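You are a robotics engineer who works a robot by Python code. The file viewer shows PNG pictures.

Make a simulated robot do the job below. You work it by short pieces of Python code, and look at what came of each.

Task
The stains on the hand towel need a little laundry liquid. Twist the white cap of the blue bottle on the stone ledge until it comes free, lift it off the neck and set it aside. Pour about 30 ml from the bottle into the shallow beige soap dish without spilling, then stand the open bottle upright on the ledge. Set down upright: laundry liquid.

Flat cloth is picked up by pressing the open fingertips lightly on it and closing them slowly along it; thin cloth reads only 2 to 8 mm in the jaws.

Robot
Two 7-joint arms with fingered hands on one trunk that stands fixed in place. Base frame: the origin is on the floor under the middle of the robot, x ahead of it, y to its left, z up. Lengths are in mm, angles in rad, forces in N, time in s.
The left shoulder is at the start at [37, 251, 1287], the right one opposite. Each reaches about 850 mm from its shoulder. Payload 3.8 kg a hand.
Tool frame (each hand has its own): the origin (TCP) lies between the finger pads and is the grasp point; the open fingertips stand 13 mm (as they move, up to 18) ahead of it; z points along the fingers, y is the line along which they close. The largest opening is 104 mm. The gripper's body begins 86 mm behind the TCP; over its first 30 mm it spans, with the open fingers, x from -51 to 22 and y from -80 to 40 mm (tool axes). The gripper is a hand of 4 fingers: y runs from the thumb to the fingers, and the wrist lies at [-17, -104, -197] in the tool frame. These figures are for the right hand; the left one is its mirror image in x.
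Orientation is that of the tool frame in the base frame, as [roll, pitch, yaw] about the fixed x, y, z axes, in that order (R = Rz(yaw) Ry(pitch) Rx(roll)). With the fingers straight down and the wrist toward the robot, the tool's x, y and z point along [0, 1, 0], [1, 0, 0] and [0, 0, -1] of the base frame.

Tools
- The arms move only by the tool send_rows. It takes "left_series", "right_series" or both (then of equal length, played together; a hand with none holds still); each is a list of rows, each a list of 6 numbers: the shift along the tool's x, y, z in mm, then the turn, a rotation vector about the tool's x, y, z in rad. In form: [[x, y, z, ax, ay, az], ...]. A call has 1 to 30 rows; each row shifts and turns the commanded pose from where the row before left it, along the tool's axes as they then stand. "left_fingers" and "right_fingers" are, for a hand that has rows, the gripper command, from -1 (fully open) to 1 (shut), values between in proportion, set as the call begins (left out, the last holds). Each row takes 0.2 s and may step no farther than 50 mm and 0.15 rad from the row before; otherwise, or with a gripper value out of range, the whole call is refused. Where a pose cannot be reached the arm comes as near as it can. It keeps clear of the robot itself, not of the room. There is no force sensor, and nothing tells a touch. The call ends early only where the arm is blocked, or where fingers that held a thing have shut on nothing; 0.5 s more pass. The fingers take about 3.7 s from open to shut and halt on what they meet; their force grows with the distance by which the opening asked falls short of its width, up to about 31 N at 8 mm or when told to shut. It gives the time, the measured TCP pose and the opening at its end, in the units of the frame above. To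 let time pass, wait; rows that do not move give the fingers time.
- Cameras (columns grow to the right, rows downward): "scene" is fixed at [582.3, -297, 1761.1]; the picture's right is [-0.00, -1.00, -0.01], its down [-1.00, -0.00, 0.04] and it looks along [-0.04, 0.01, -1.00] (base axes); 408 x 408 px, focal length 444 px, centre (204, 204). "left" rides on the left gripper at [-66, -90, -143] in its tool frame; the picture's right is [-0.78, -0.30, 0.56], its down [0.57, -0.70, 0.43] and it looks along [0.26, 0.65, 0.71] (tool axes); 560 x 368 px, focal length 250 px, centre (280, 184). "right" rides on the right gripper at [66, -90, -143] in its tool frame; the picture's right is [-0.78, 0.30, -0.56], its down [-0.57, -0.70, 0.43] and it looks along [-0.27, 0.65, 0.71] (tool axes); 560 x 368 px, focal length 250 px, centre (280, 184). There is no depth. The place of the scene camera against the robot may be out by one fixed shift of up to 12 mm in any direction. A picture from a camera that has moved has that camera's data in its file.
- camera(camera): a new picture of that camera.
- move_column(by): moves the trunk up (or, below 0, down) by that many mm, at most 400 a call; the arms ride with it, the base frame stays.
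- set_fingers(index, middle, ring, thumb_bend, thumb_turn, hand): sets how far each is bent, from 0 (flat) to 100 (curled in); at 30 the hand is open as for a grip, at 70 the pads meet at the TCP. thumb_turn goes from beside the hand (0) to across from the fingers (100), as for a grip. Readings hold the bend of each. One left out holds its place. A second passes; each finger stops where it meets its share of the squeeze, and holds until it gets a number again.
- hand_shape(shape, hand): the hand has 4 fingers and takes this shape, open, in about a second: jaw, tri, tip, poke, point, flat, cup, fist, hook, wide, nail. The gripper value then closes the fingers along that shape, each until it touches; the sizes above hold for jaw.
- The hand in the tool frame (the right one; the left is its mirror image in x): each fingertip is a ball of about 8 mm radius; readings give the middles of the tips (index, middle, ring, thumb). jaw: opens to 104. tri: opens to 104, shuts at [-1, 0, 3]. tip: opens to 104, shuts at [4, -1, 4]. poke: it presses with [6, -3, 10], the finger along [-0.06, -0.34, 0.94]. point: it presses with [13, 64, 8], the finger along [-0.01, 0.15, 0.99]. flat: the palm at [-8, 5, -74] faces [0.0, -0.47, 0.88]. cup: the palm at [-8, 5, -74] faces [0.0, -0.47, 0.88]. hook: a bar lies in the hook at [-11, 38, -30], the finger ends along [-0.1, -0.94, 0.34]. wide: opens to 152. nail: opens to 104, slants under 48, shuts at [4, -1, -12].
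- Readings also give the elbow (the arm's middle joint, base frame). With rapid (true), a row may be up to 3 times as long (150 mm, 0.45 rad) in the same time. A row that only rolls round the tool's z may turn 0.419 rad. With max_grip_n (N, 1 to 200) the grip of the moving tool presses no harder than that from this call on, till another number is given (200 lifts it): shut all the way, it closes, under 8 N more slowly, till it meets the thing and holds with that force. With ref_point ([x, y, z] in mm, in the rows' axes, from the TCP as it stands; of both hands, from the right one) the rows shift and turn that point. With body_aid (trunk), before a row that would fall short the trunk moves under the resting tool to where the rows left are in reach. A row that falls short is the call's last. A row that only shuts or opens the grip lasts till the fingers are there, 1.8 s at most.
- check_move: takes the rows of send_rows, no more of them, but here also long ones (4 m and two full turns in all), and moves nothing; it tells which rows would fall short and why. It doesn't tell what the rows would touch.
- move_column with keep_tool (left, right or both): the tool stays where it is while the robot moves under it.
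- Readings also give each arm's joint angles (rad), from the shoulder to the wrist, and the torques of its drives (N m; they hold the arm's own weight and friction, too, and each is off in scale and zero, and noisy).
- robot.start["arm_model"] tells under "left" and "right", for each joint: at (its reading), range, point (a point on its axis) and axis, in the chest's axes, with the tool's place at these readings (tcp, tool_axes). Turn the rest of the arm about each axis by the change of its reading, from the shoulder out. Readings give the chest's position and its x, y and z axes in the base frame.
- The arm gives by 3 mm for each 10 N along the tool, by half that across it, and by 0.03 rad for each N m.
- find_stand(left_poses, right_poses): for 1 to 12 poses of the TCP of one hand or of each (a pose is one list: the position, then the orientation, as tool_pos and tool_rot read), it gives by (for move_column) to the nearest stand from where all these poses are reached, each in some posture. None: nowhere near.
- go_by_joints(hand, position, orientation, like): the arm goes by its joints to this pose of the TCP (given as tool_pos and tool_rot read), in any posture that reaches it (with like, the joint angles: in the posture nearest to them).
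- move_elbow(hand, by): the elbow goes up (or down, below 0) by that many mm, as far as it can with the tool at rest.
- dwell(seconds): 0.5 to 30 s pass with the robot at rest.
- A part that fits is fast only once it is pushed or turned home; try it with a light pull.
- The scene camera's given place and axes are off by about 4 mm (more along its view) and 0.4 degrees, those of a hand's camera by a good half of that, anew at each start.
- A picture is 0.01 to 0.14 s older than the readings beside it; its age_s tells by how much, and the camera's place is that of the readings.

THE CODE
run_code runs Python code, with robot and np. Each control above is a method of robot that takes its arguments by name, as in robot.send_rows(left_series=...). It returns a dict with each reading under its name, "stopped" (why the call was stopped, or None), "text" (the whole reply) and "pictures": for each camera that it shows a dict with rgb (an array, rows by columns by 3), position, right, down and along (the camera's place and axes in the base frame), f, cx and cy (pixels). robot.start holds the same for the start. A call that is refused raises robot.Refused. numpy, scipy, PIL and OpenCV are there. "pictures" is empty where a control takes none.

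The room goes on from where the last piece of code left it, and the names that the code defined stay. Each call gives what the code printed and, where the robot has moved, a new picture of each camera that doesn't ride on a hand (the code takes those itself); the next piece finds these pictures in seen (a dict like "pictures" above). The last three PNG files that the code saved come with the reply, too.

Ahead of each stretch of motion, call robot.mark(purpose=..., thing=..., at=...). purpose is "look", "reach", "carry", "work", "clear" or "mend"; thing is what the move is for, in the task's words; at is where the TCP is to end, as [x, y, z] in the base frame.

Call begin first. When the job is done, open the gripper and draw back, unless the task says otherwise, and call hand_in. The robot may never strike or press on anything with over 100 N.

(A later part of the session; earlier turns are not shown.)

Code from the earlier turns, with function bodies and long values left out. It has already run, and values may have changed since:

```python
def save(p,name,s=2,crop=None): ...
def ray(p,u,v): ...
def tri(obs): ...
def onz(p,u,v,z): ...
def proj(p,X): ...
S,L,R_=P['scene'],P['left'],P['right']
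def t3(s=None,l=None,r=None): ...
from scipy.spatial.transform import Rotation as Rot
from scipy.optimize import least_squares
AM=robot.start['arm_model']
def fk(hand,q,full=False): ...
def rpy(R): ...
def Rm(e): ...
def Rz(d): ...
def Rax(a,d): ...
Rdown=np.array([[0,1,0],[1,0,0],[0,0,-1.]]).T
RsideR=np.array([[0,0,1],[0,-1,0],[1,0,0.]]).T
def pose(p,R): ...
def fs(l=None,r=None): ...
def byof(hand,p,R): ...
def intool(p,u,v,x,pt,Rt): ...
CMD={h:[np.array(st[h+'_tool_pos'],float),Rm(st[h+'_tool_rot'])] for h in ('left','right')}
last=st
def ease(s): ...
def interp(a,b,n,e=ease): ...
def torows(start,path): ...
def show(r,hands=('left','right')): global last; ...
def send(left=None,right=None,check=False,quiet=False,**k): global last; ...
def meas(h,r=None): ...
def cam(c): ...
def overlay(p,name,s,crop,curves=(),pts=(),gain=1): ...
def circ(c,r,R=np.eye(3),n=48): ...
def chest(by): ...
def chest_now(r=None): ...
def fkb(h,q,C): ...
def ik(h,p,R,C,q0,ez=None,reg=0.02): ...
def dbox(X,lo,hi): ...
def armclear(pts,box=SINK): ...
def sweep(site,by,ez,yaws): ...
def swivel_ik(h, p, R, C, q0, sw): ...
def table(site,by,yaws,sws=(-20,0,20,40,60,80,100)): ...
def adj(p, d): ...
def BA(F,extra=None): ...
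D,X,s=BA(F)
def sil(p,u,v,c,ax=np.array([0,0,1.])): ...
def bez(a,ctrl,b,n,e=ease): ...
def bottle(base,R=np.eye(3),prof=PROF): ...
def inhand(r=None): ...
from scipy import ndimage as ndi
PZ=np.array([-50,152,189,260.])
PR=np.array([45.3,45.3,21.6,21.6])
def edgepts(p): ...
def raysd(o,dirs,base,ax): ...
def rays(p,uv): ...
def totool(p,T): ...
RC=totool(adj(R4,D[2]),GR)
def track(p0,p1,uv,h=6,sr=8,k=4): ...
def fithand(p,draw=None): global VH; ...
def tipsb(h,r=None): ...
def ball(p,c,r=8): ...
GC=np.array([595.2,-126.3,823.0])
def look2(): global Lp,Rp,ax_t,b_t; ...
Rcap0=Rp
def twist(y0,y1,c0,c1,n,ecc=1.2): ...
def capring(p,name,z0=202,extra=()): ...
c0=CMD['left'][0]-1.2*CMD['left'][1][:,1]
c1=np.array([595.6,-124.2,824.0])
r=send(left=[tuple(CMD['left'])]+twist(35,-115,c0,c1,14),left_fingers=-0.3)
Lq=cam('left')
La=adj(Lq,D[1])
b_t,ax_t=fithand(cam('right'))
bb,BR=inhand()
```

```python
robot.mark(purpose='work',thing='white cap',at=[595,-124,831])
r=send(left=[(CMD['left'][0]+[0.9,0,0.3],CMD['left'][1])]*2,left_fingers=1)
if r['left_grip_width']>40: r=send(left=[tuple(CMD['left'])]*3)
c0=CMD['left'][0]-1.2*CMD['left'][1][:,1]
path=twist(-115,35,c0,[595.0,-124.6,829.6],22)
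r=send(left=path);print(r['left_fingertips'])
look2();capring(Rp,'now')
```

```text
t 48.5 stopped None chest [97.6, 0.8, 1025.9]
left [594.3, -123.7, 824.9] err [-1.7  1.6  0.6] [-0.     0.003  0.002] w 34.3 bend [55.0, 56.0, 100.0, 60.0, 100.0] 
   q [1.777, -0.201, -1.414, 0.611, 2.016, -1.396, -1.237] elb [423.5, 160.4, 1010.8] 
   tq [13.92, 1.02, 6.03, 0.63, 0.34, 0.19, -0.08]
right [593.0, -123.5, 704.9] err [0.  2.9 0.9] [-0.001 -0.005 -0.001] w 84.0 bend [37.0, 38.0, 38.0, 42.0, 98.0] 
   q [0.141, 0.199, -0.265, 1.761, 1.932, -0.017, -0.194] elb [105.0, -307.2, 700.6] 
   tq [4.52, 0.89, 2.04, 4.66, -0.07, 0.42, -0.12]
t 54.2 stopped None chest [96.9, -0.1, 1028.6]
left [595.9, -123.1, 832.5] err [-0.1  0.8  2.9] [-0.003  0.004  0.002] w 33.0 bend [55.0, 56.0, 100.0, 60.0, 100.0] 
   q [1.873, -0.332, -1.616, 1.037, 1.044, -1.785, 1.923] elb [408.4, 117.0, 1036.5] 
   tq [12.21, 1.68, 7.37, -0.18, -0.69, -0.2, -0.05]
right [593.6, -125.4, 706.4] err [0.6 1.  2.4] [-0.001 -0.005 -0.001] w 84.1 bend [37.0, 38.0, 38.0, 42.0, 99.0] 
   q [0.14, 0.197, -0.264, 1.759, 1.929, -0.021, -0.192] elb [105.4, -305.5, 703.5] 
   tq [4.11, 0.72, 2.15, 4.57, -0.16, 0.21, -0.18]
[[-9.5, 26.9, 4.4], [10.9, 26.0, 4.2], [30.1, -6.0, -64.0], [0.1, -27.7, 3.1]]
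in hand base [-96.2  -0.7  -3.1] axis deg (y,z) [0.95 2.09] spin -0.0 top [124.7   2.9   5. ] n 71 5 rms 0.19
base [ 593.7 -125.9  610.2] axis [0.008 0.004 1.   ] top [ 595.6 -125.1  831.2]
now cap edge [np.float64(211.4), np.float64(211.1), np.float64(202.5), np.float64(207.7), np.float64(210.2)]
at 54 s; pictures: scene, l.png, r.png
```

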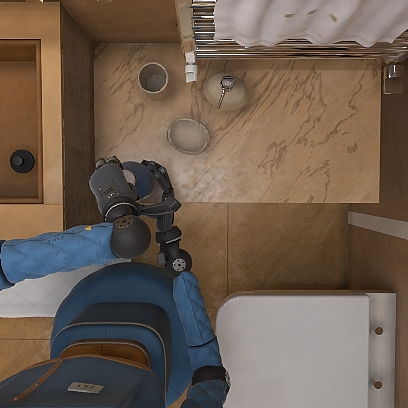

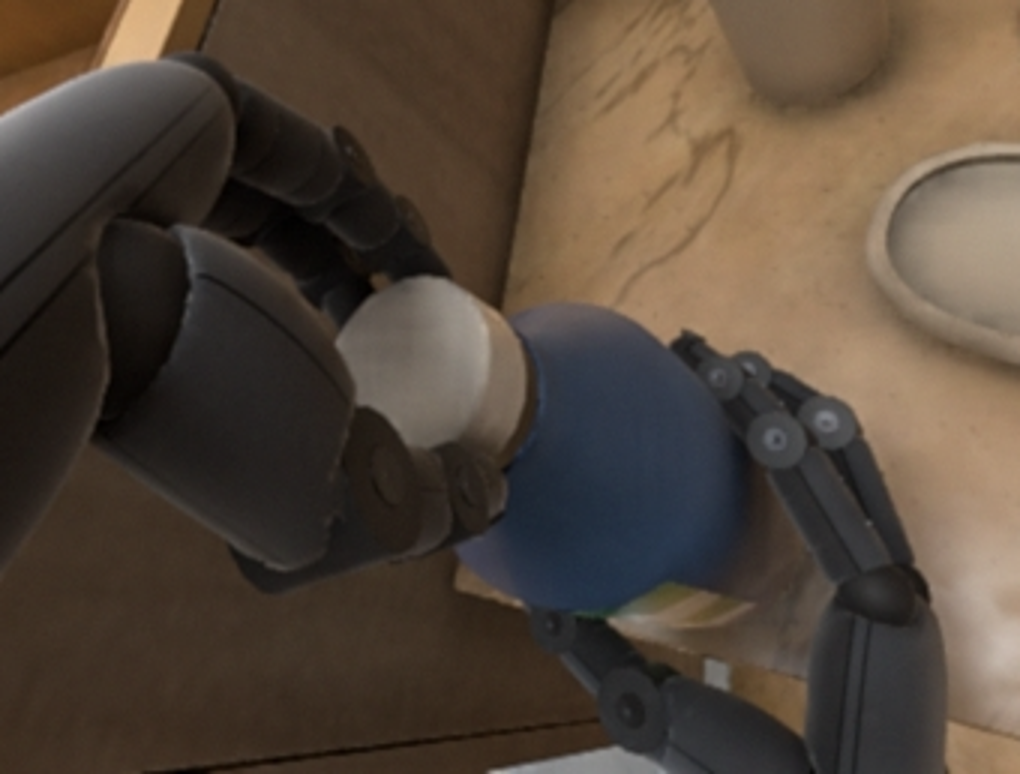

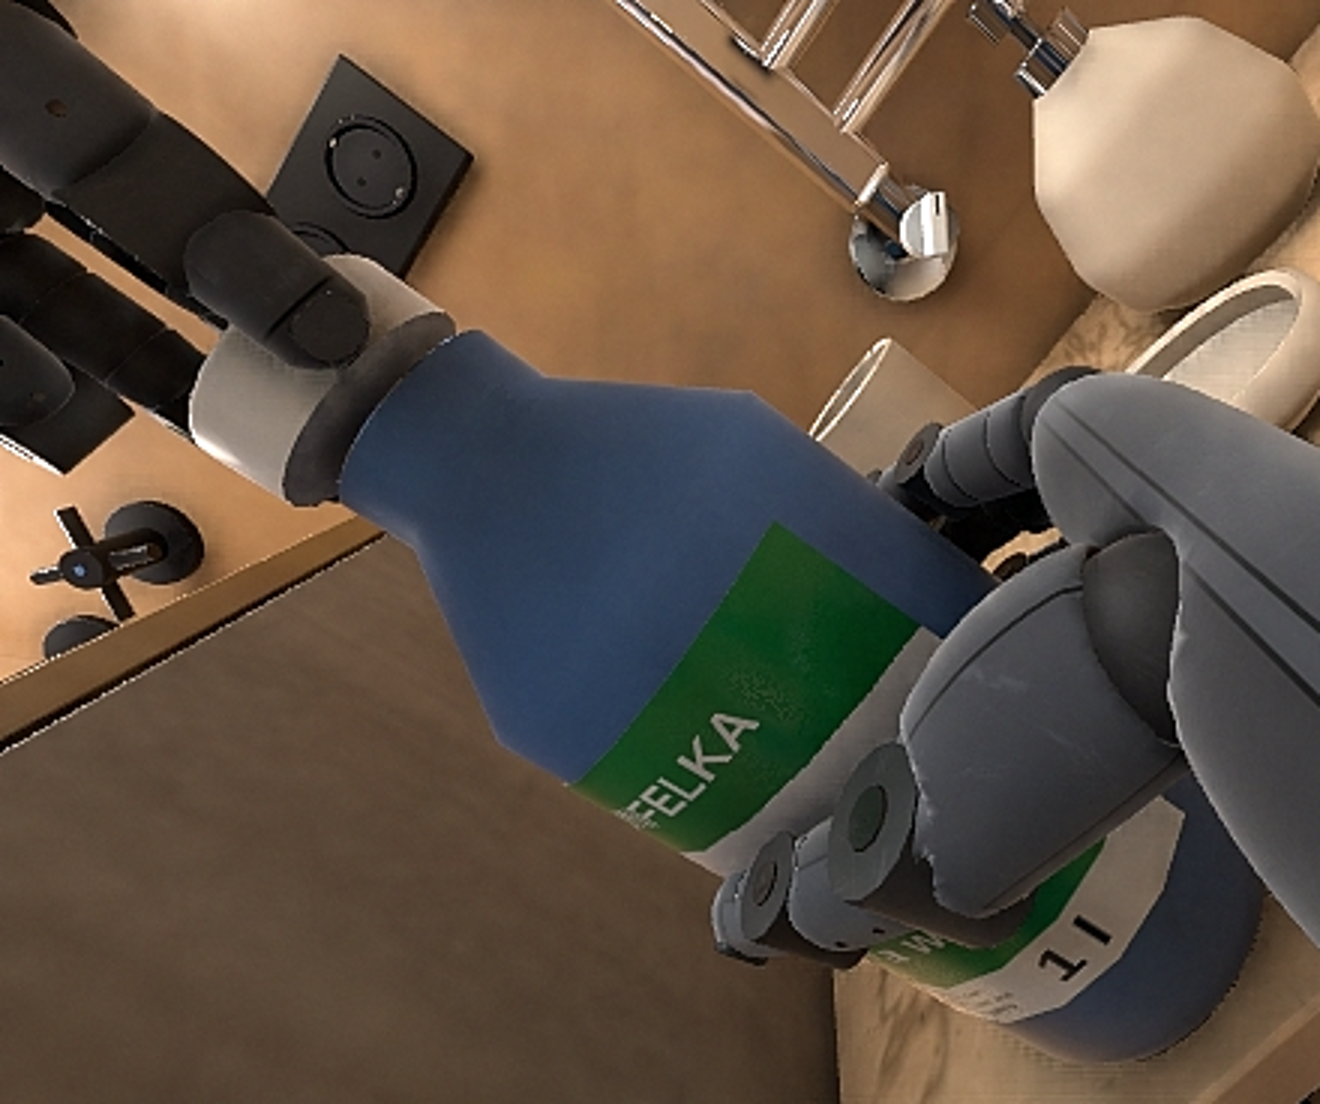

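```python
def avgcam(c,n=6):
    ps=[cam(c) for i in range(n)];q=dict(ps[-1]);q['rgb']=np.mean([p['rgb'] for p in ps],0).round().astype(np.uint8);return q
L9=avgcam('left');R9=avgcam('right');S9=avgcam('scene');r9=last
overlay(L9,'a.png',10,(415,145,545,250),gain=1.3);overlay(R9,'b.png',14,(370,80,460,150),gain=1.3);overlay(S9,'c.png',16,(160,110,216,162),gain=1.3)
```

```text
at 54 s; pictures: a.png, b.png, c.png
```

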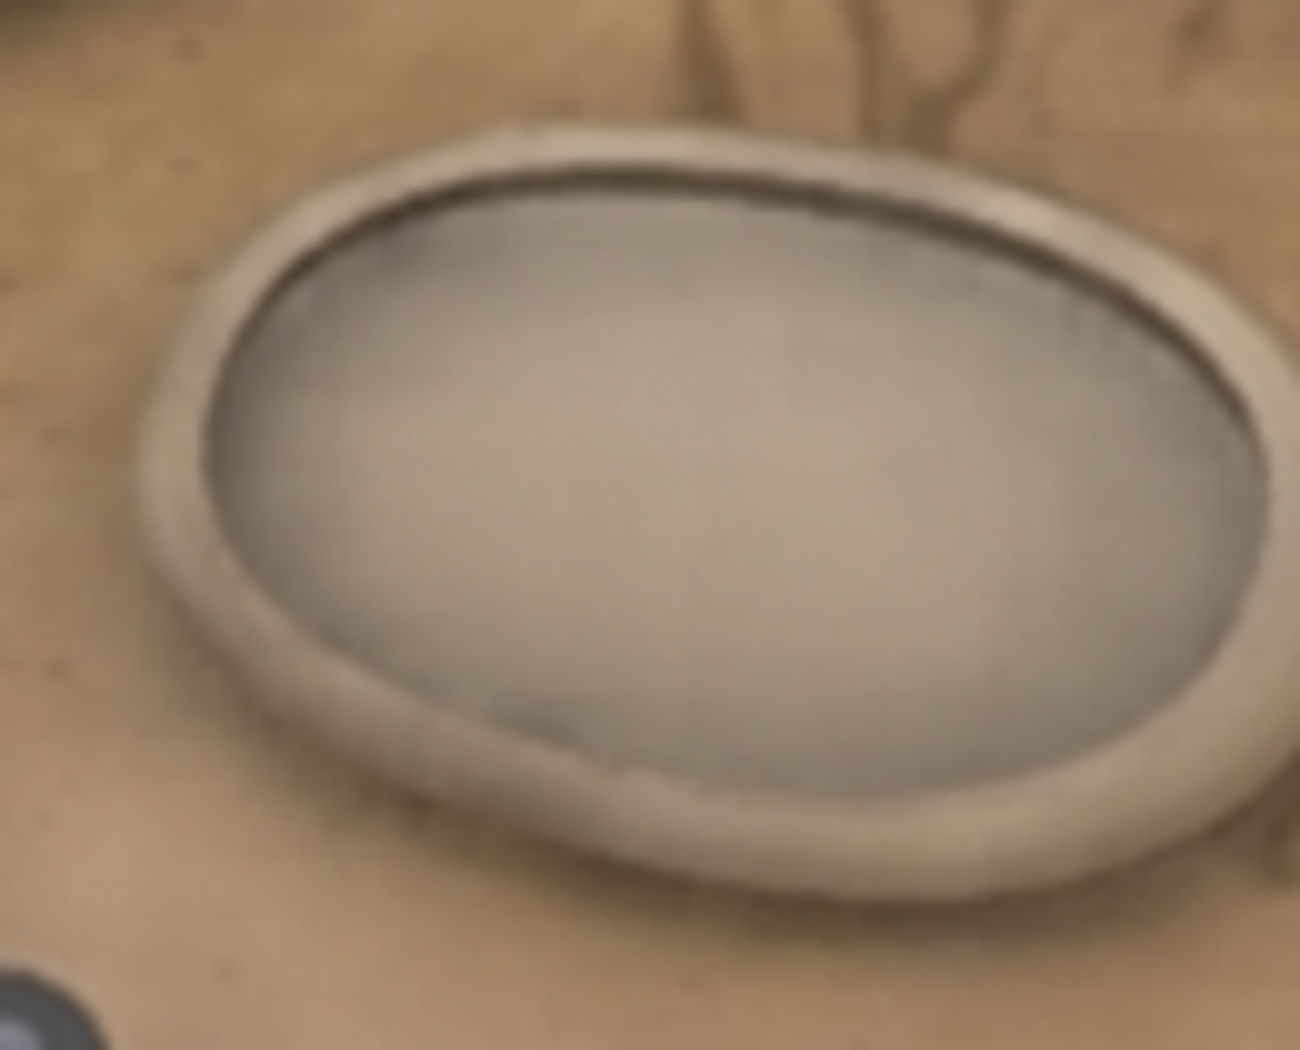

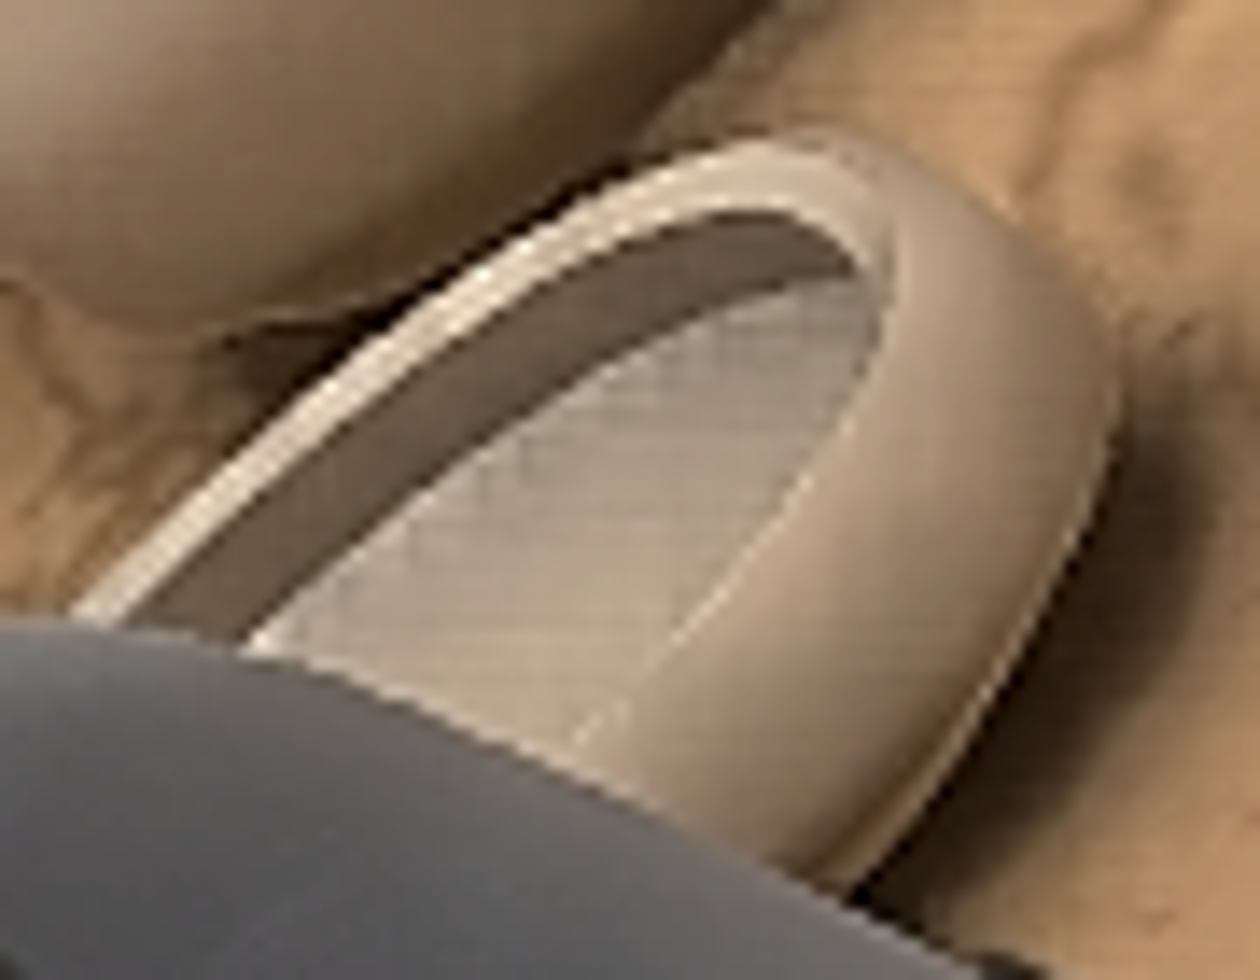

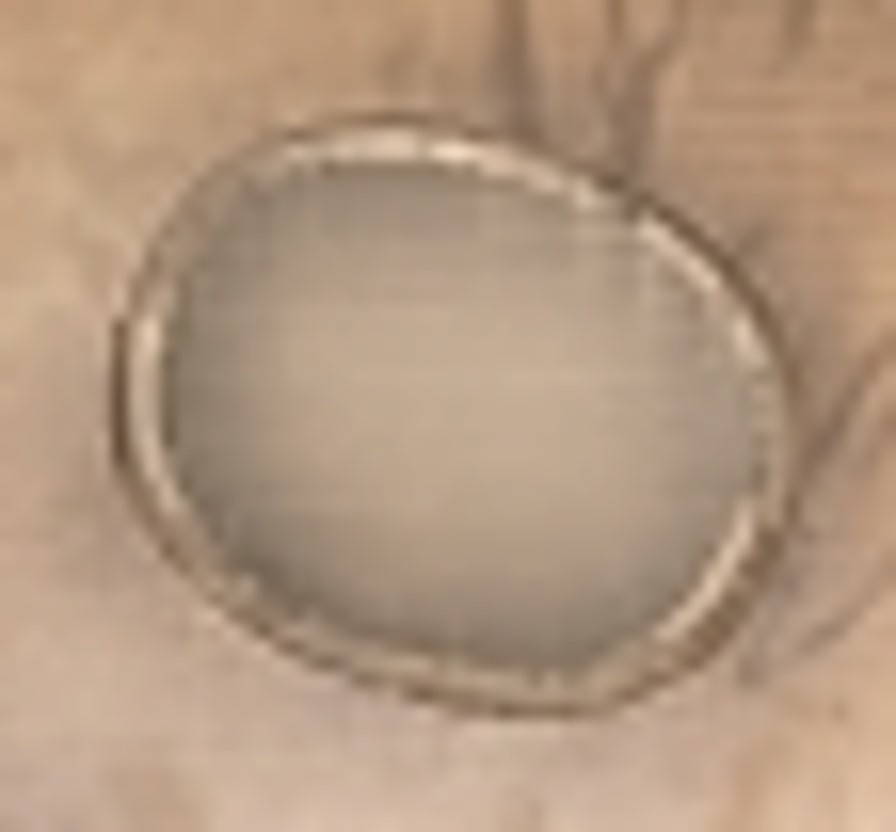

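```python
def cv(c,s,l):return [(c[0]+u/s,c[1]+v/s) for u,v in l]
rimL=cv((415,145),10,[(203,450),(228,345),(290,262),(370,208),(470,178),(600,165),(760,173),(920,203),(1060,258),(1180,332),(1250,415),(1270,500),(1245,610),(1170,705),(1050,772),(880,803),(700,790),(500,728),(330,645),(235,550)])
flL=cv((415,145),10,[(300,280),(380,230),(480,202),(600,193),(760,200),(920,232),(1050,283),(1170,350)])
rimR=cv((370,80),14,[(120,622),(280,468),(440,345),(580,260),(700,214),(770,210),(830,235),(865,270)])
flR=cv((370,80),14,[(243,645),(380,520),(520,400),(660,320),(780,280),(845,272)])
rimS=cv((160,110),16,[(165,400),(190,265),(260,190),(380,163),(520,185),(640,235),(725,325),(757,430),(725,550),(650,635),(540,667),(400,650),(270,590),(195,510)])
rimR0=cv((195,88),14,[(150,175),(240,138),(340,165),(450,245),(540,345),(592,450),(585,515)])
flR0=cv((195,88),14,[(170,182),(240,167),(330,195),(430,270),(520,365),(568,450)])
def sdish(P,v,off=0):
    q=(P[:,:2]-v[:2])@Rz(v[5])[:2,:2];a,b,n=v[3]+off,v[4]+off,v[6]
    g=(np.abs(q[:,0]/a)**n+np.abs(q[:,1]/b)**n)**(1/n);return np.linalg.norm(q,axis=1)*(1-1/g)
def onzs(p,uv,z):
    o,d=rays(p,np.array(uv));return o+d*((z-o[2])/d[:,2])[:,None]
views=[(adj(L9,D[1]),rimL,flL),(adj(R9,D[2]),rimR,flR),(adj(S9,D[0]),rimS,None),(adj(R_,D[2]),rimR0,flR0)]
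def f(v):
    o=[]
    for i,(p,ri,fl) in enumerate(views):
        sh=np.r_[v[9+2*i:11+2*i],0];w=1 if i<2 else .5
        o+=list(w*sdish(onzs(p,ri,v[2])+sh,v)/.4)+list(sh[:2]/1.5)
        if fl:o+=list(w*sdish(onzs(p,fl,v[2]-v[7])+sh,v,v[8])/.4)
    return o
s=least_squares(f,np.r_[708,-251,635,48,38,68,2.3,8,2,np.zeros(8)]);DV=s.x;print(DV.round(2),s.fun.std())
def dishcurve(z,off=0,n=90):
    t=np.linspace(0,2*np.pi,n,endpoint=False);e=2/DV[6]
    q=np.stack([(DV[3]+off)*np.sign(np.cos(t))*np.abs(np.cos(t))**e,(DV[4]+off)*np.sign(np.sin(t))*np.abs(np.sin(t))**e,0*t],1)@Rz(DV[5]).T
    return q+[DV[0],DV[1],z]
def area(c):return abs(np.sum(c[:,0]*np.roll(c[:,1],1)-c[:,1]*np.roll(c[:,0],1)))/2
print(area(dishcurve(0)),area(dishcurve(0,DV[8])))
def vol(th,wall=1.5,H=203,head=0):
    z=np.arange(2,H,.25);r=np.interp(z,PZ,PR)-wall;rl=21.6-wall;t=np.radians(th)
    # liquid where z cos t - x sin t < lip height (x toward the pour side)
    x0=((z-H)*np.cos(t)-head)/np.sin(t)+rl;c=np.clip(x0/r,-1,1)
    return float(np.sum(r*r*(np.arccos(c)-c*np.sqrt(1-c*c)))*.25/1000)
print([(t,round(vol(t))) for t in (10,30,40,50,55,60,65,70,72,74,76,78,80,82,84,86,88,90,95)])
c=dict(RC);print([np.round(sil(c,u/3,v/3,b_t,ax_t),1) for u,v in [(472,329),(342,497)]])
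```

```text
[ 7.0968e+02 -2.5030e+02  6.3737e+02  4.7230e+01  3.7690e+01  6.9920e+01
  2.3200e+00  9.9900e+00  1.8200e+00 -5.4000e-01 -2.4100e+00  1.4000e-01
  8.0000e-01  1.2000e-01  9.2000e-01  2.8000e-01  7.0000e-01] 1.1803899625265006
5884.01206619748 6406.735875503669
[(10, 1042), (30, 1031), (40, 1015), (50, 978), (55, 950), (60, 913), (65, 861), (70, 783), (72, 740), (74, 688), (76, 631), (78, 572), (80, 511), (82, 449), (84, 389), (86, 329), (88, 271), (90, 216), (95, 96)]
[array([ 22. , 205.5]), array([-20.9, 204.9])]
at 54 s; pictures: none, as the robot has not moved
```

```python
robot.mark(purpose='carry',thing='white cap',at=[572,-165,626])
r=send(left=bez(CMD['left'],[CMD['left'][0]+[0,0,35]],(np.array([592,-126,880.]),Rz(15)@Rdown),7))
robot.mark(purpose='carry',thing='blue bottle of laundry liquid',at=[640,-400,735])
a=CMD['right'];Rup=RsideR@Rax([0,1,0],2.5)@Rax([0,0,1],-0.8)
r=send(right=bez(a,[a[0]+[0,-5,30]],(np.array([598,-228,730.]),Rz(42)@Rup),10))
L10=avgcam('left');R10=cam('right');S10=avgcam('scene');b_t,ax_t=fithand(R10);bb,BR=inhand();print(bb,BR[:,2])
PROF=[(0,43),(4,45.3),(152,45.3),(189,21.6),(205,21.6)]
overlay(adj(L10,D[1]),'l.png',3,(200,60,560,330),bottle(bb,BR,PROF[-1:]),gain=1.5);overlay(R10,'r.png',2,(0,0,560,368));overlay(S10,'s.png',8,(120,100,240,220),gain=1.3)
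```

```text
t 56.1 stopped None chest [96.1, -0.3, 1026.9]
left [590.3, -126.8, 881.5] err [-1.7 -0.8  1.5] [ 0.    -0.005  0.003] w 33.0 bend [55.0, 56.0, 100.0, 60.0, 100.0] 
   q [1.976, -0.201, -1.567, 1.26, 1.073, -1.682, 1.684] elb [421.6, 159.1, 1071.0] 
   tq [11.85, 3.33, 8.58, -0.08, -0.71, -0.15, 0.0]
right [593.6, -125.4, 706.4] err [0.6 1.  2.4] [-0.001 -0.005 -0.001] w 84.2 bend [37.0, 38.0, 37.0, 42.0, 98.0] 
   q [0.141, 0.201, -0.267, 1.763, 1.93, -0.017, -0.19] elb [107.3, -306.9, 703.9] 
   tq [4.26, 0.71, 1.6, 4.9, -0.06, 0.32, -0.12]
t 59.4 stopped None chest [98.2, -1.5, 1025.5]
left [590.7, -127.0, 881.2] err [-1.3 -1.   1.2] [ 0.004 -0.005  0.005] w 33.0 bend [55.0, 56.0, 100.0, 60.0, 100.0] 
   q [1.976, -0.201, -1.567, 1.262, 1.073, -1.682, 1.688] elb [420.5, 154.8, 1072.3] 
   tq [11.7, 3.05, 8.54, -0.16, -0.71, -0.07, -0.04]
right [597.6, -226.6, 728.7] err [-0.4  1.4 -1.3] [-0.001 -0.002  0.003] w 84.1 bend [37.0, 38.0, 38.0, 42.0, 98.0] 
   q [0.075, 0.295, -0.152, 1.869, 1.984, 0.14, -0.15] elb [88.3, -340.6, 711.8] 
   tq [8.34, 2.72, 2.83, 9.29, -0.2, -0.46, 0.08]
in hand base [-96.   -1.1  -3.8] axis deg (y,z) [1.09 2.26] spin -0.2 top [124.8   3.1   4.9] n 116 5 rms 0.19
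[ 598.16170298 -226.6248633   632.62658027] [-0.00135577 -0.00543043  0.99998434]
at 59 s; pictures: scene, l.png, r.png, s.png
```

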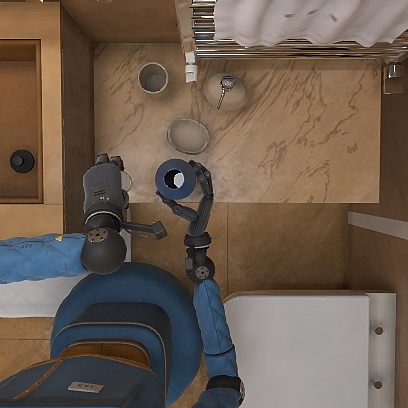

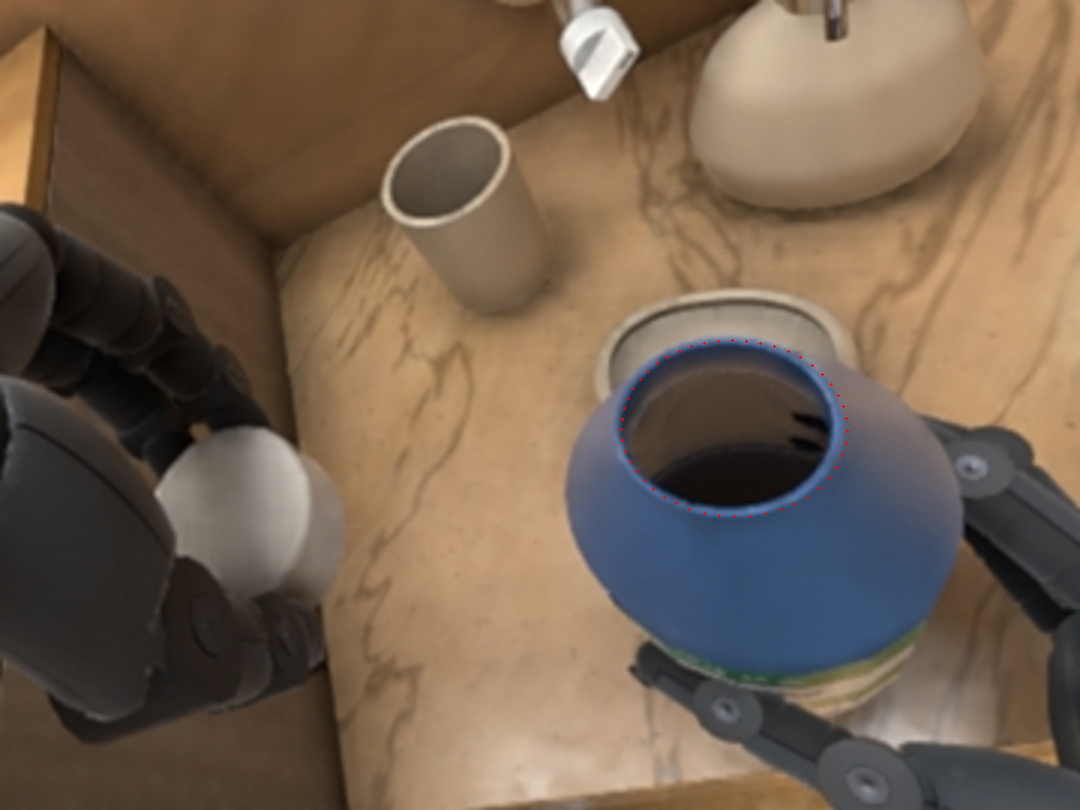

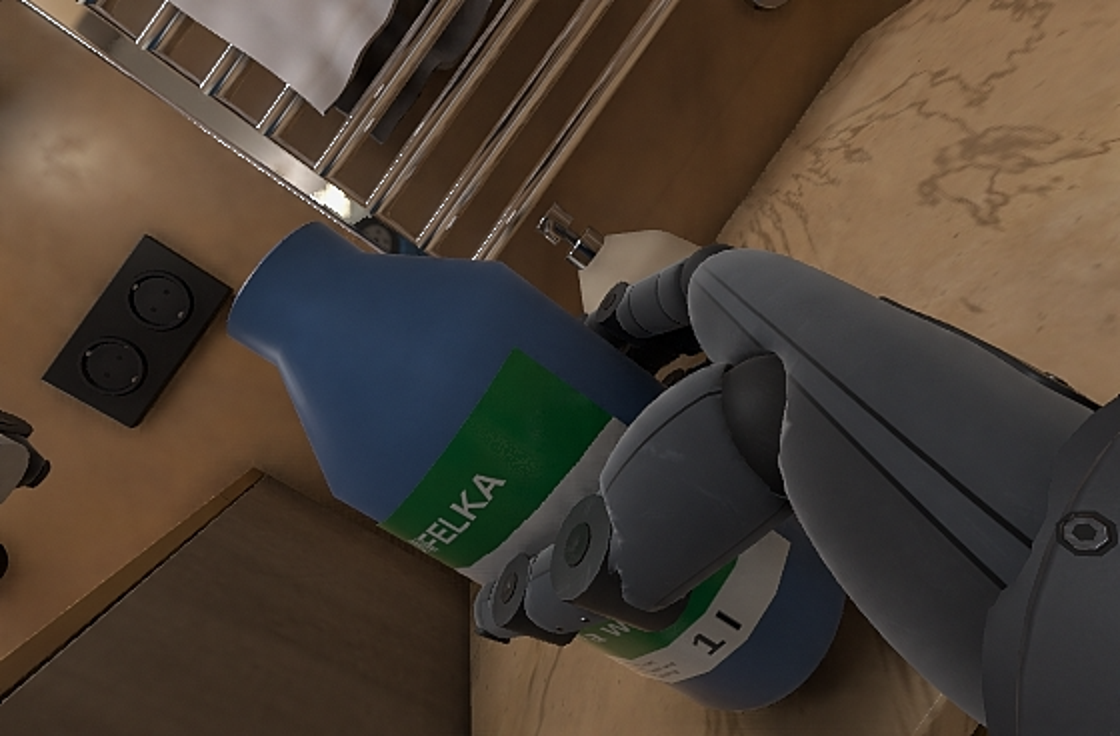

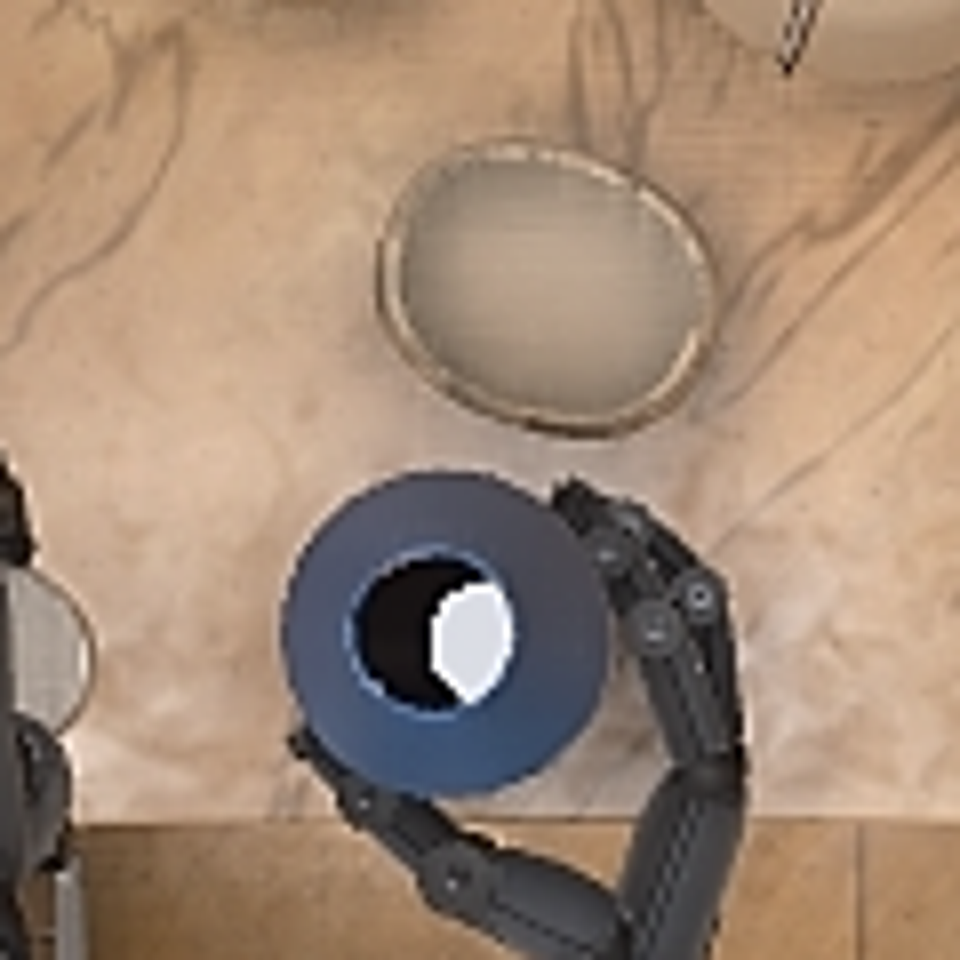

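```python
La=adj(L10,D[1]);La['cx']=La['cx']-1.0
for u,v in [(665,470),(700,452),(750,444),(790,448),(820,456)]:
    o,d=ray(La,200+u/3,60+v/3);ts=np.arange(220,450,.1);Xs=o+ts[:,None]*d-bb;z=Xs@BR[:,2];rr_=np.sqrt((Xs**2).sum(1)-z*z);print([z[np.argmax(rr_>q)].round(1) for q in (42,43.5,45)])
overlay(La,'l.png',12,(395,160,495,245),bottle(bb,BR,[(205,21.6),(90,43.5)]),gain=3)
print('spout',tri([(adj(S10,D[0]),120+788/8,100+70/8),(La,200+835/3,60+38/3)]))
SINK=([452,-5,0],[950,800,862])
chest=lambda by:chest_now()
for z in (880,820,760,700,622):
    table([570,-165,z],0,[0,10],(0,10,20,30,40,50,60,80))
```

```text
[np.float64(82.8), np.float64(78.5), np.float64(74.1)]
[np.float64(83.3), np.float64(79.4), np.float64(75.5)]
[np.float64(83.6), np.float64(79.6), np.float64(75.7)]
[np.float64(83.7), np.float64(79.6), np.float64(75.5)]
[np.float64(84.7), np.float64(80.3), np.float64(75.9)]
spout (array([ 756. , -322.2,  763.4]), [0.7, 0.7])
[570, -165, 880] 0 (0, 10, 20, 30, 40, 50, 60, 80)
   0 533  110/ 891x   97/ 893x   90/ 900x   87/ 912x   89/ 928x   96/ 948   112/ 970   159/1022 
   10 546  120/ 902x  106/ 904x   98/ 911x   96/ 922x   98/ 936x  105/ 955x  119/ 976   162/1024 
[570, -165, 820] 0 (0, 10, 20, 30, 40, 50, 60, 80)
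   0 530   93/ 856x   77/ 858x   65/ 866x   59/ 878x   61/ 894    69/ 914    83/ 937   127/ 990 
   10 543  101/ 867x   84/ 869x   72/ 876x   66/ 887x   68/ 902x   77/ 921    90/ 943   130/ 992 
[570, -165, 760] 0 (0, 10, 20, 30, 40, 50, 60, 80)
   0 534   82/ 829x   67/ 831x   53/ 838x   43/ 850    38/ 866    38/ 885    50/ 908    88/ 959 
   10 547   92/ 840x   76/ 842x   61/ 849x   49/ 860x   44/ 874    44/ 892    54/ 913    90/ 961 
[570, -165, 700] 0 (0, 10, 20, 30, 40, 50, 60, 80)
   0 545   80/ 809x   67/ 811x   54/ 818x   41/ 829    29/ 843    20/ 861    19/ 882    42/ 930 
   10 558   90/ 821x   76/ 823x   63/ 829x   49/ 839x   37/ 852    27/ 869    25/ 888    46/ 932 
[570, -165, 622] 0 (0, 10, 20, 30, 40, 50, 60, 80)
   0 568   80/ 796x   69/ 798x   58/ 803    48/ 812    37/ 824    28/ 838    20/ 855     9/ 894 
   10 580   90/ 809x   79/ 811x   68/ 816x   57/ 824x   47/ 834    38/ 847    29/ 862    18/ 897
at 59 s; pictures: l.png
```

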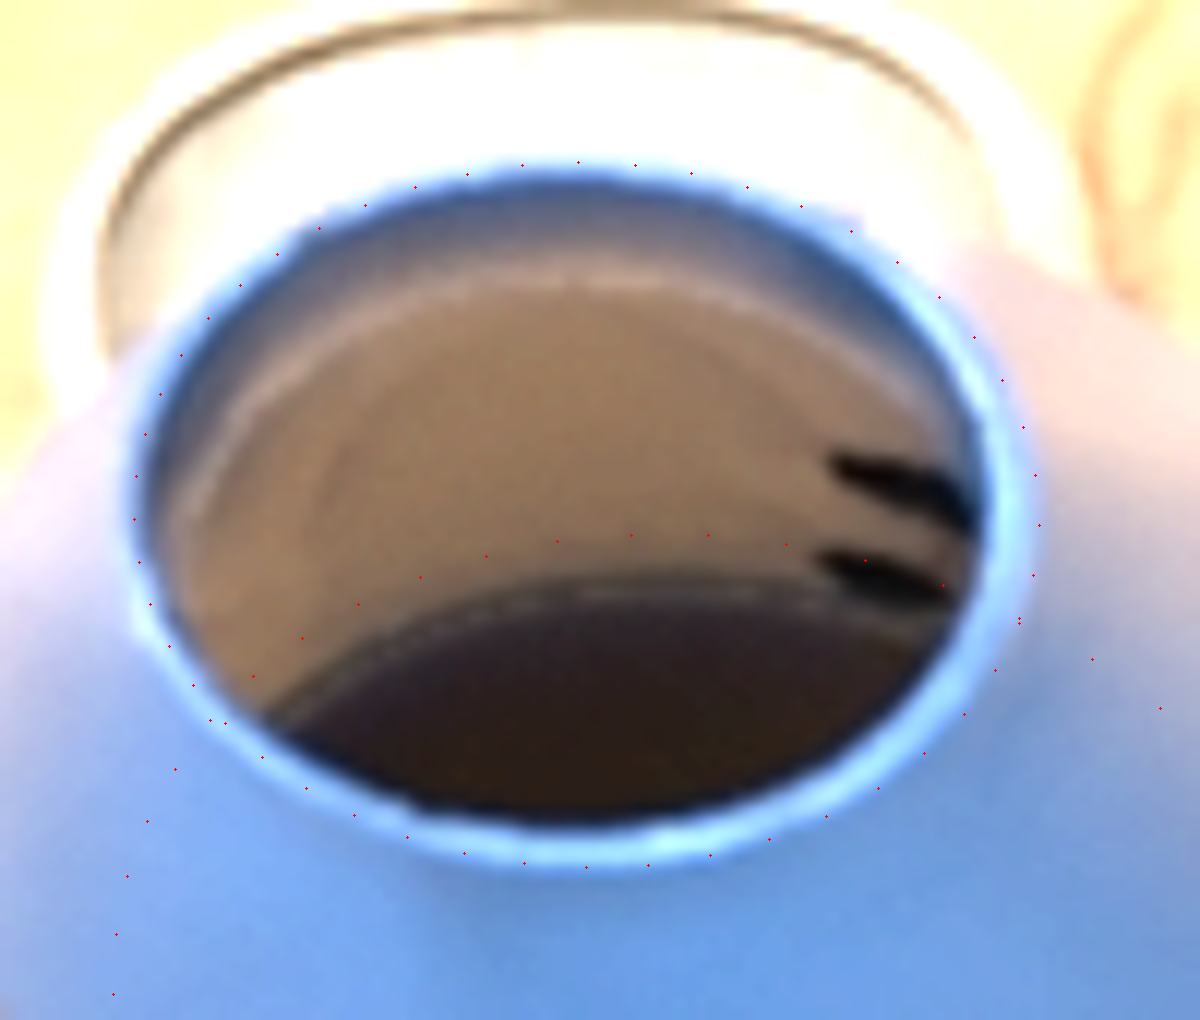

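```python
for p in ([510,-150,820],[510,-150,760],[510,-150,700],[540,-155,660]):
    table(p,0,[-10,0],(-10,0,10,20,30,40,50,60,70,80,100))
def simpath(h,path,q,start=None,sub=3):
    rg=np.array(AM[h]['range']);C=chest_now();q=np.array(q,float);out=[];prev=start or CMD[h]
    for tg in path:
        for p,R in interp(prev,tg,sub,lambda s:s):
            for it in range(3):
                a,B,pts,axs=fk(h,q,True);e=np.r_[(C[1].T@(p-C[0])-a)/1000,Rot.from_matrix(C[1].T@R@B.T).as_rotvec()]
                J=np.vstack([np.cross(axs,a-pts).T/1000,axs.T]);dq=np.linalg.pinv(J)@e
                bad=(q+dq<rg[:,0])|(q+dq>rg[:,1])
                if bad.any():
                    d0=np.where(bad,np.clip(q+dq,rg[:,0],rg[:,1])-q,0);J2=J*(~bad);dq=d0+J2.T@np.linalg.solve(J2@J2.T+1e-5*np.eye(6),e-J@d0)
                q=np.clip(q+dq,rg[:,0],rg[:,1])
        a,B,pts=fkb(h,q,C);out.append((q.copy(),np.linalg.norm(a-tg[0]),pts));prev=tg
    return out
W1=(np.array([510,-150,810.]),Rz(-5)@Rdown)
for q,e,pts in simpath('left',interp(CMD['left'],W1,5),last['left_joint angles']):print(q.round(2),round(e,1),pts[3].round(),armclear(pts).round())
q,e,pts,m=swivel_ik('left',*W1,chest_now(),q,28);print(q.round(2),pts[3].round(),m)
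for tilt in (0,5):
    W2=(np.array([573,-158,623.]),Rz(0)@Rax([0,1,0],-tilt)@Rdown)
    for qq,e,pts in simpath('left',bez(W1,[[515,-152,690],[573,-158,690]],W2,8),q,W1):print(tilt,qq.round(2),round(e,1),pts[3].round(),pts[5].round(),armclear(pts).round())
```

```text
[510, -150, 820] 0 (-10, 0, 10, 20, 30, 40, 50, 60, 70, 80, 100)
   -10 469  130/ 817x  113/ 814x   97/ 817x   82/ 827x   68/ 842    59/ 862    58/ 887    64/ 916    87/ 949   119/ 983   166/1054 
   0 481  140/ 824x  121/ 821x  103/ 824x   87/ 833x   73/ 847x   65/ 867    63/ 892    69/ 920    91/ 951   121/ 984   168/1053 
[510, -150, 760] 0 (-10, 0, 10, 20, 30, 40, 50, 60, 70, 80, 100)
   -10 474  115/ 790x  103/ 787x   90/ 790x   77/ 799    66/ 814    56/ 833    44/ 858    45/ 887    60/ 918    83/ 952   115/1021 
   0 485  126/ 796x  113/ 794x   99/ 796x   84/ 805    71/ 819    60/ 839    48/ 862    49/ 890    63/ 920    85/ 953   118/1020 
[510, -150, 700] 0 (-10, 0, 10, 20, 30, 40, 50, 60, 70, 80, 100)
   -10 486  105/ 770x   98/ 767x   88/ 770    77/ 778    66/ 792    56/ 811    46/ 834    37/ 861    31/ 890    45/ 922    66/ 987 
   0 497  120/ 776x  110/ 773x   99/ 776    87/ 784    74/ 798    62/ 816    51/ 838    41/ 864    35/ 893    47/ 923    72/ 986 
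[540, -155, 660] 0 (-10, 0, 10, 20, 30, 40, 50, 60, 70, 80, 100)
   -10 519   90/ 774x   81/ 772x   71/ 774    60/ 781    49/ 793    39/ 809    30/ 830    23/ 853    16/ 878    13/ 906    31/ 962 
   0 530  103/ 781x   93/ 779x   82/ 781x   70/ 788    59/ 800    47/ 815    37/ 834    29/ 856    21/ 881    18/ 907    37/ 961 
[ 1.96 -0.19 -1.58  1.3   1.06 -1.66  1.68] 0.0 [ 424.  160. 1062.] 198.0
[ 1.93 -0.18 -1.6   1.4   1.04 -1.63  1.69] 0.0 [ 426.  166. 1055.] 188.0
[ 1.91 -0.16 -1.62  1.49  1.02 -1.6   1.7 ] 0.0 [ 428.  170. 1046.] 173.0
[ 1.88 -0.15 -1.64  1.56  0.99 -1.57  1.7 ] 0.0 [ 429.  172. 1039.] 161.0
[ 1.87 -0.15 -1.66  1.6   0.97 -1.55  1.7 ] 0.0 [ 430.  173. 1034.] 153.0
[ 1.08 -0.37 -0.97  1.6  -0.02 -1.96  0.93] [343. 113. 836.] 0.03595929306418977
0 [ 1.04 -0.34 -1.    1.58 -0.04 -1.9   0.95] 0.0 [337. 119. 825.] [ 409. -125.  981.] 72.0
0 [ 1.   -0.32 -1.02  1.53 -0.06 -1.82  0.98] 0.0 [330. 125. 814.] [ 415. -128.  949.] 67.0
0 [ 0.98 -0.31 -1.04  1.46 -0.07 -1.73  1.  ] 0.0 [326. 129. 807.] [ 426. -130.  918.] 61.0
0 [ 0.97 -0.31 -1.04  1.36 -0.08 -1.65  1.02] 0.0 [324. 128. 806.] [ 440. -133.  893.] 55.0
0 [ 0.98 -0.32 -1.04  1.27 -0.08 -1.56  1.04] 0.0 [324. 125. 808.] [ 453. -136.  872.] 48.0
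0 [ 0.98 -0.33 -1.04  1.18 -0.09 -1.49  1.06] 0.0 [323. 122. 809.] [ 463. -139.  852.] 45.0
0 [ 0.97 -0.34 -1.05  1.11 -0.1  -1.43  1.08] 0.0 [321. 119. 809.] [ 468. -140.  834.] 44.0
0 [ 0.96 -0.35 -1.05  1.06 -0.11 -1.4   1.1 ] 0.0 [319. 117. 808.] [ 469. -141.  820.] 45.0
5 [ 1.04 -0.34 -1.    1.58 -0.04 -1.9   0.96] 0.0 [336. 120. 825.] [ 408. -125.  981.] 73.0
5 [ 1.   -0.32 -1.03  1.54 -0.07 -1.82  0.99] 0.0 [330. 127. 813.] [ 412. -127.  947.] 68.0
5 [ 0.97 -0.3  -1.06  1.47 -0.09 -1.73  1.02] 0.0 [325. 131. 805.] [ 420. -130.  915.] 64.0
5 [ 0.96 -0.3  -1.07  1.39 -0.11 -1.64  1.04] 0.0 [323. 132. 803.] [ 431. -133.  888.] 59.0
5 [ 0.96 -0.3  -1.08  1.3  -0.13 -1.55  1.07] 0.0 [322. 130. 803.] [ 442. -136.  866.] 54.0
5 [ 0.96 -0.31 -1.09  1.22 -0.15 -1.48  1.1 ] 0.0 [320. 128. 803.] [ 450. -139.  845.] 52.0
5 [ 0.95 -0.32 -1.1   1.15 -0.17 -1.42  1.14] 0.0 [317. 126. 802.] [ 452. -140.  825.] 52.0
5 [ 0.94 -0.32 -1.11  1.11 -0.19 -1.38  1.16] 0.0 [314. 124. 800.] [ 452. -141.  810.] 54.0
at 59 s; pictures: none, as the robot has not moved
```

```python
for y,yaw,tilt in ((-180,0,0),(-195,0,0),(-180,0,4),(-195,0,4),(-210,-5,4)):
    W2=(np.array([573,y,623.]),Rz(yaw)@Rax([0,1,0],-tilt)@Rdown)
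    o=simpath('left',bez(W1,[[512,y,690],[565,y,680]],W2,10),q,W1)
    print(y,yaw,tilt,[int(armclear(p)) for _,_,p in o],max(e for _,e,_ in o).round(1),o[-1][0].round(2),o[-1][2][3].round())
capt=(adj(Lp,D[1]))
pL,RL=meas('left',r9);Ra=adj(R9,D[2])
# cap underside in the left tool frame, from the right camera's picture at the moment it came free
uv=np.array([(283,490),(295,445),(320,400),(400,325),(430,312),(452,318),(455,328),(292,504),(320,504)])/3
def f(v):
    c=pL+RL@np.array([0,-.5,v[0]])+np.r_[v[3:5],0];Q=RL@Rot.from_rotvec([v[1],v[2],0]).as_matrix();e=proj(Ra,circ(c,23.6,Q,720))
    return np.r_[np.linalg.norm(uv[:,None]-e[None],axis=2).min(1),v[3:5]/2]
s=least_squares(f,[13,0.01,0.01,0,0],x_scale=[1,.02,.02,1,1]);print(s.x.round(3),s.fun.round(1))
```

```text
-180 0 0 [73, 71, 69, 68, 65, 61, 57, 54, 51, 49] 0.0 [ 1.04 -0.4  -1.14  0.93 -0.04 -1.36  1.18] [327. 100. 828.]
-195 0 0 [73, 72, 72, 72, 67, 59, 50, 42, 32, 33] 5.8 [ 1.24 -0.4  -1.45  0.85  0.3  -1.31  1.38] [355.  98. 867.]
-180 0 4 [73, 72, 71, 70, 68, 65, 62, 61, 61, 62] 0.0 [ 0.97 -0.4  -1.11  0.98 -0.18 -1.35  1.18] [315. 101. 815.]
-195 0 4 [74, 73, 74, 74, 72, 67, 60, 54, 48, 42] 0.0 [ 1.21 -0.4  -1.47  0.88  0.21 -1.31  1.42] [350.  98. 859.]
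-210 -5 4 [74, 74, 75, 74, 67, 59, 50, 41, 42, 29] 19.5 [ 1.31 -0.4  -1.64  0.84  0.39 -1.23  1.45] [363.  98. 880.]
[ 1.2807e+01  1.7000e-02  4.0000e-03 -2.1060e+00  1.4790e+00] [ 0.6  0.4  0.1  0.2  0.3  0.5  0.1  0.5  0.3 -1.1  0.7]
at 59 s; pictures: none, as the robot has not moved
```

```python
robot.mark(purpose='carry',thing='white cap',at=[572,-176,624])
pl=interp(CMD['left'],W1,12)
pr=bez(CMD['right'],[[600,-320,738]],(np.array([630,-385,738.]),Rz(32)@Rup),12)
r=send(pl,pr)
q=np.array(r['left_joint angles'])
for ez in (980,930,890,860,840,830):
    q,e,pts=ik('left',*CMD['left'],chest_now(),q,ez);print(ez,q.round(2),round(e,1),pts[3].round(),armclear(pts).round())
```

```text
t 62.2 stopped None chest [98.0, -2.0, 1026.0]
left [509.8, -148.7, 810.8] err [-0.2  1.3  0.8] [ 0.003 -0.004  0.006] w 33.0 bend [55.0, 56.0, 100.0, 60.0, 100.0] 
   q [1.82, -0.141, -1.613, 1.614, 0.918, -1.602, 1.681] elb [425.4, 175.2, 1021.8] 
   tq [10.73, 0.95, 9.87, 0.12, -0.65, 0.0, -0.04]
right [631.6, -383.0, 737.9] err [ 1.6  2.  -0.1] [0.001 0.003 0.001] w 85.3 bend [36.0, 37.0, 37.0, 42.0, 99.0] 
   q [0.134, 0.424, 0.066, 1.717, 2.03, 0.087, -0.019] elb [109.5, -384.4, 727.6] 
   tq [8.76, 6.9, 4.36, 8.96, -0.05, -0.02, 0.05]
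980 [ 1.68 -0.15 -1.49  1.6   0.78 -1.7   1.57] 0.0 [427. 173. 980.] 116.0
930 [ 1.5  -0.18 -1.33  1.6   0.58 -1.82  1.42] 0.0 [414. 165. 930.] 73.0
890 [ 1.34 -0.23 -1.19  1.6   0.37 -1.9   1.26] 0.0 [394. 151. 890.] 59.0
860 [ 1.21 -0.29 -1.08  1.6   0.18 -1.94  1.1 ] 0.0 [370. 134. 860.] 60.0
840 [ 1.1  -0.35 -0.99  1.6   0.01 -1.96  0.96] 0.0 [347. 117. 840.] 71.0
830 [ 1.04 -0.39 -0.93  1.6  -0.09 -1.95  0.87] 0.0 [332. 105. 830.] 80.0
at 62 s; pictures: scene
```

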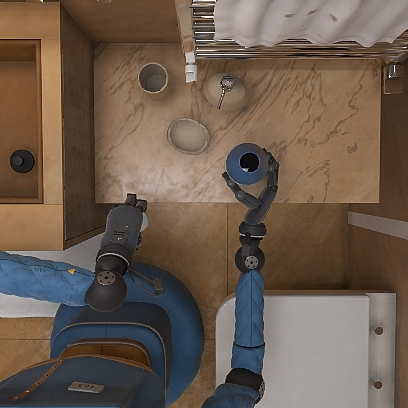

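```python
r=robot.move_elbow(hand='left',by=-185);show(r)
W2=(np.array([573,-176,634.]),Rax([0,1,0],-4.5)@Rdown)
pd=bez(CMD['left'],[[512,-176,695],[565,-176,685]],W2,12)
o=simpath('left',pd,r['left_joint angles'])
print([int(armclear(p)) for _,_,p in o],max(e for _,e,_ in o).round(1),o[-1][0].round(2),o[-1][2][3].round())
send(left=pd,check=True)
```

```text
t 64.1 stopped None chest [97.8, -2.0, 1026.0]
left [510.2, -149.2, 811.3] err [0.2 0.8 1.3] [ 0.002 -0.001 -0.002] w 33.0 bend [55.0, 56.0, 100.0, 60.0, 100.0] 
   q [1.093, -0.351, -0.979, 1.613, 0.002, -1.963, 0.948] elb [343.8, 117.4, 841.0] 
   tq [9.39, -6.18, 3.97, 3.59, -0.45, 0.48, 0.01]
right [631.6, -382.8, 737.6] err [ 1.6  2.2 -0.4] [0.001 0.003 0.001] w 84.5 bend [37.0, 37.0, 37.0, 42.0, 99.0] 
   q [0.134, 0.426, 0.065, 1.717, 2.028, 0.089, -0.017] elb [109.5, -384.4, 727.6] 
   tq [9.55, 6.09, 4.75, 8.52, -0.1, -0.14, 0.05]
[72, 71, 70, 69, 67, 65, 62, 60, 58, 57, 57, 58] 0.0 [ 0.98 -0.37 -1.12  1.04 -0.16 -1.38  1.18] [319. 108. 815.]
every row is in reach
left fingertips at the last pose, as now bent (base frame): [[600.0, -185.0, 634.0], [599.0, -165.0, 634.0], [562.0, -146.0, 699.0], [545.0, -176.0, 631.0]]
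at 64 s; pictures: scene
```

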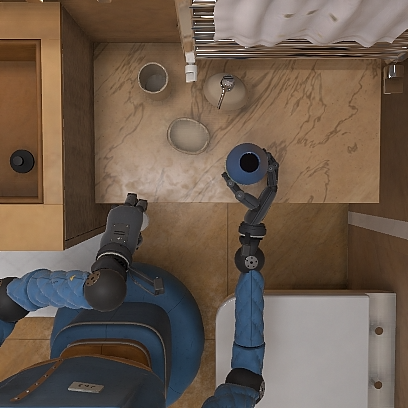

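```python
W2=(np.array([573,-181,634.]),Rax([0,1,0],-4.5)@Rdown)
pd=bez(CMD['left'],[[512,-180,695],[565,-181,685]],W2,12)
def clr():return armclear(fkb('left',last['left_joint angles'],chest_now())[2])
r=send(left=pd[:7]);print(clr())
if clr()>56:
    r=send(left=pd[7:]);print(clr())
L11=cam('left');S11=cam('scene');save(L11,'l.png');overlay(S11,'s.png',5,(0,130,220,340),gain=1.3)
```

```text
t 66.0 stopped None chest [97.2, -1.4, 1026.7]
left [549.6, -178.1, 687.0] err [1.  0.7 3.1] [ 0.    -0.004  0.   ] w 33.0 bend [55.0, 56.0, 100.0, 60.0, 100.0] 
   q [1.262, -0.269, -1.41, 1.262, 0.269, -1.55, 1.386] elb [370.1, 137.0, 867.1] 
   tq [9.79, -4.39, 7.38, 3.35, -0.79, 0.18, -0.03]
right [631.4, -382.8, 738.0] err [1.4 2.2 0. ] [0.001 0.003 0.001] w 84.4 bend [37.0, 38.0, 38.0, 42.0, 98.0] 
   q [0.134, 0.426, 0.065, 1.719, 2.03, 0.091, -0.017] elb [109.5, -384.2, 730.3] 
   tq [9.05, 6.06, 4.87, 8.47, -0.17, -0.19, 0.05]
34.4155578391809
at 66 s; pictures: scene, l.png, s.png
```

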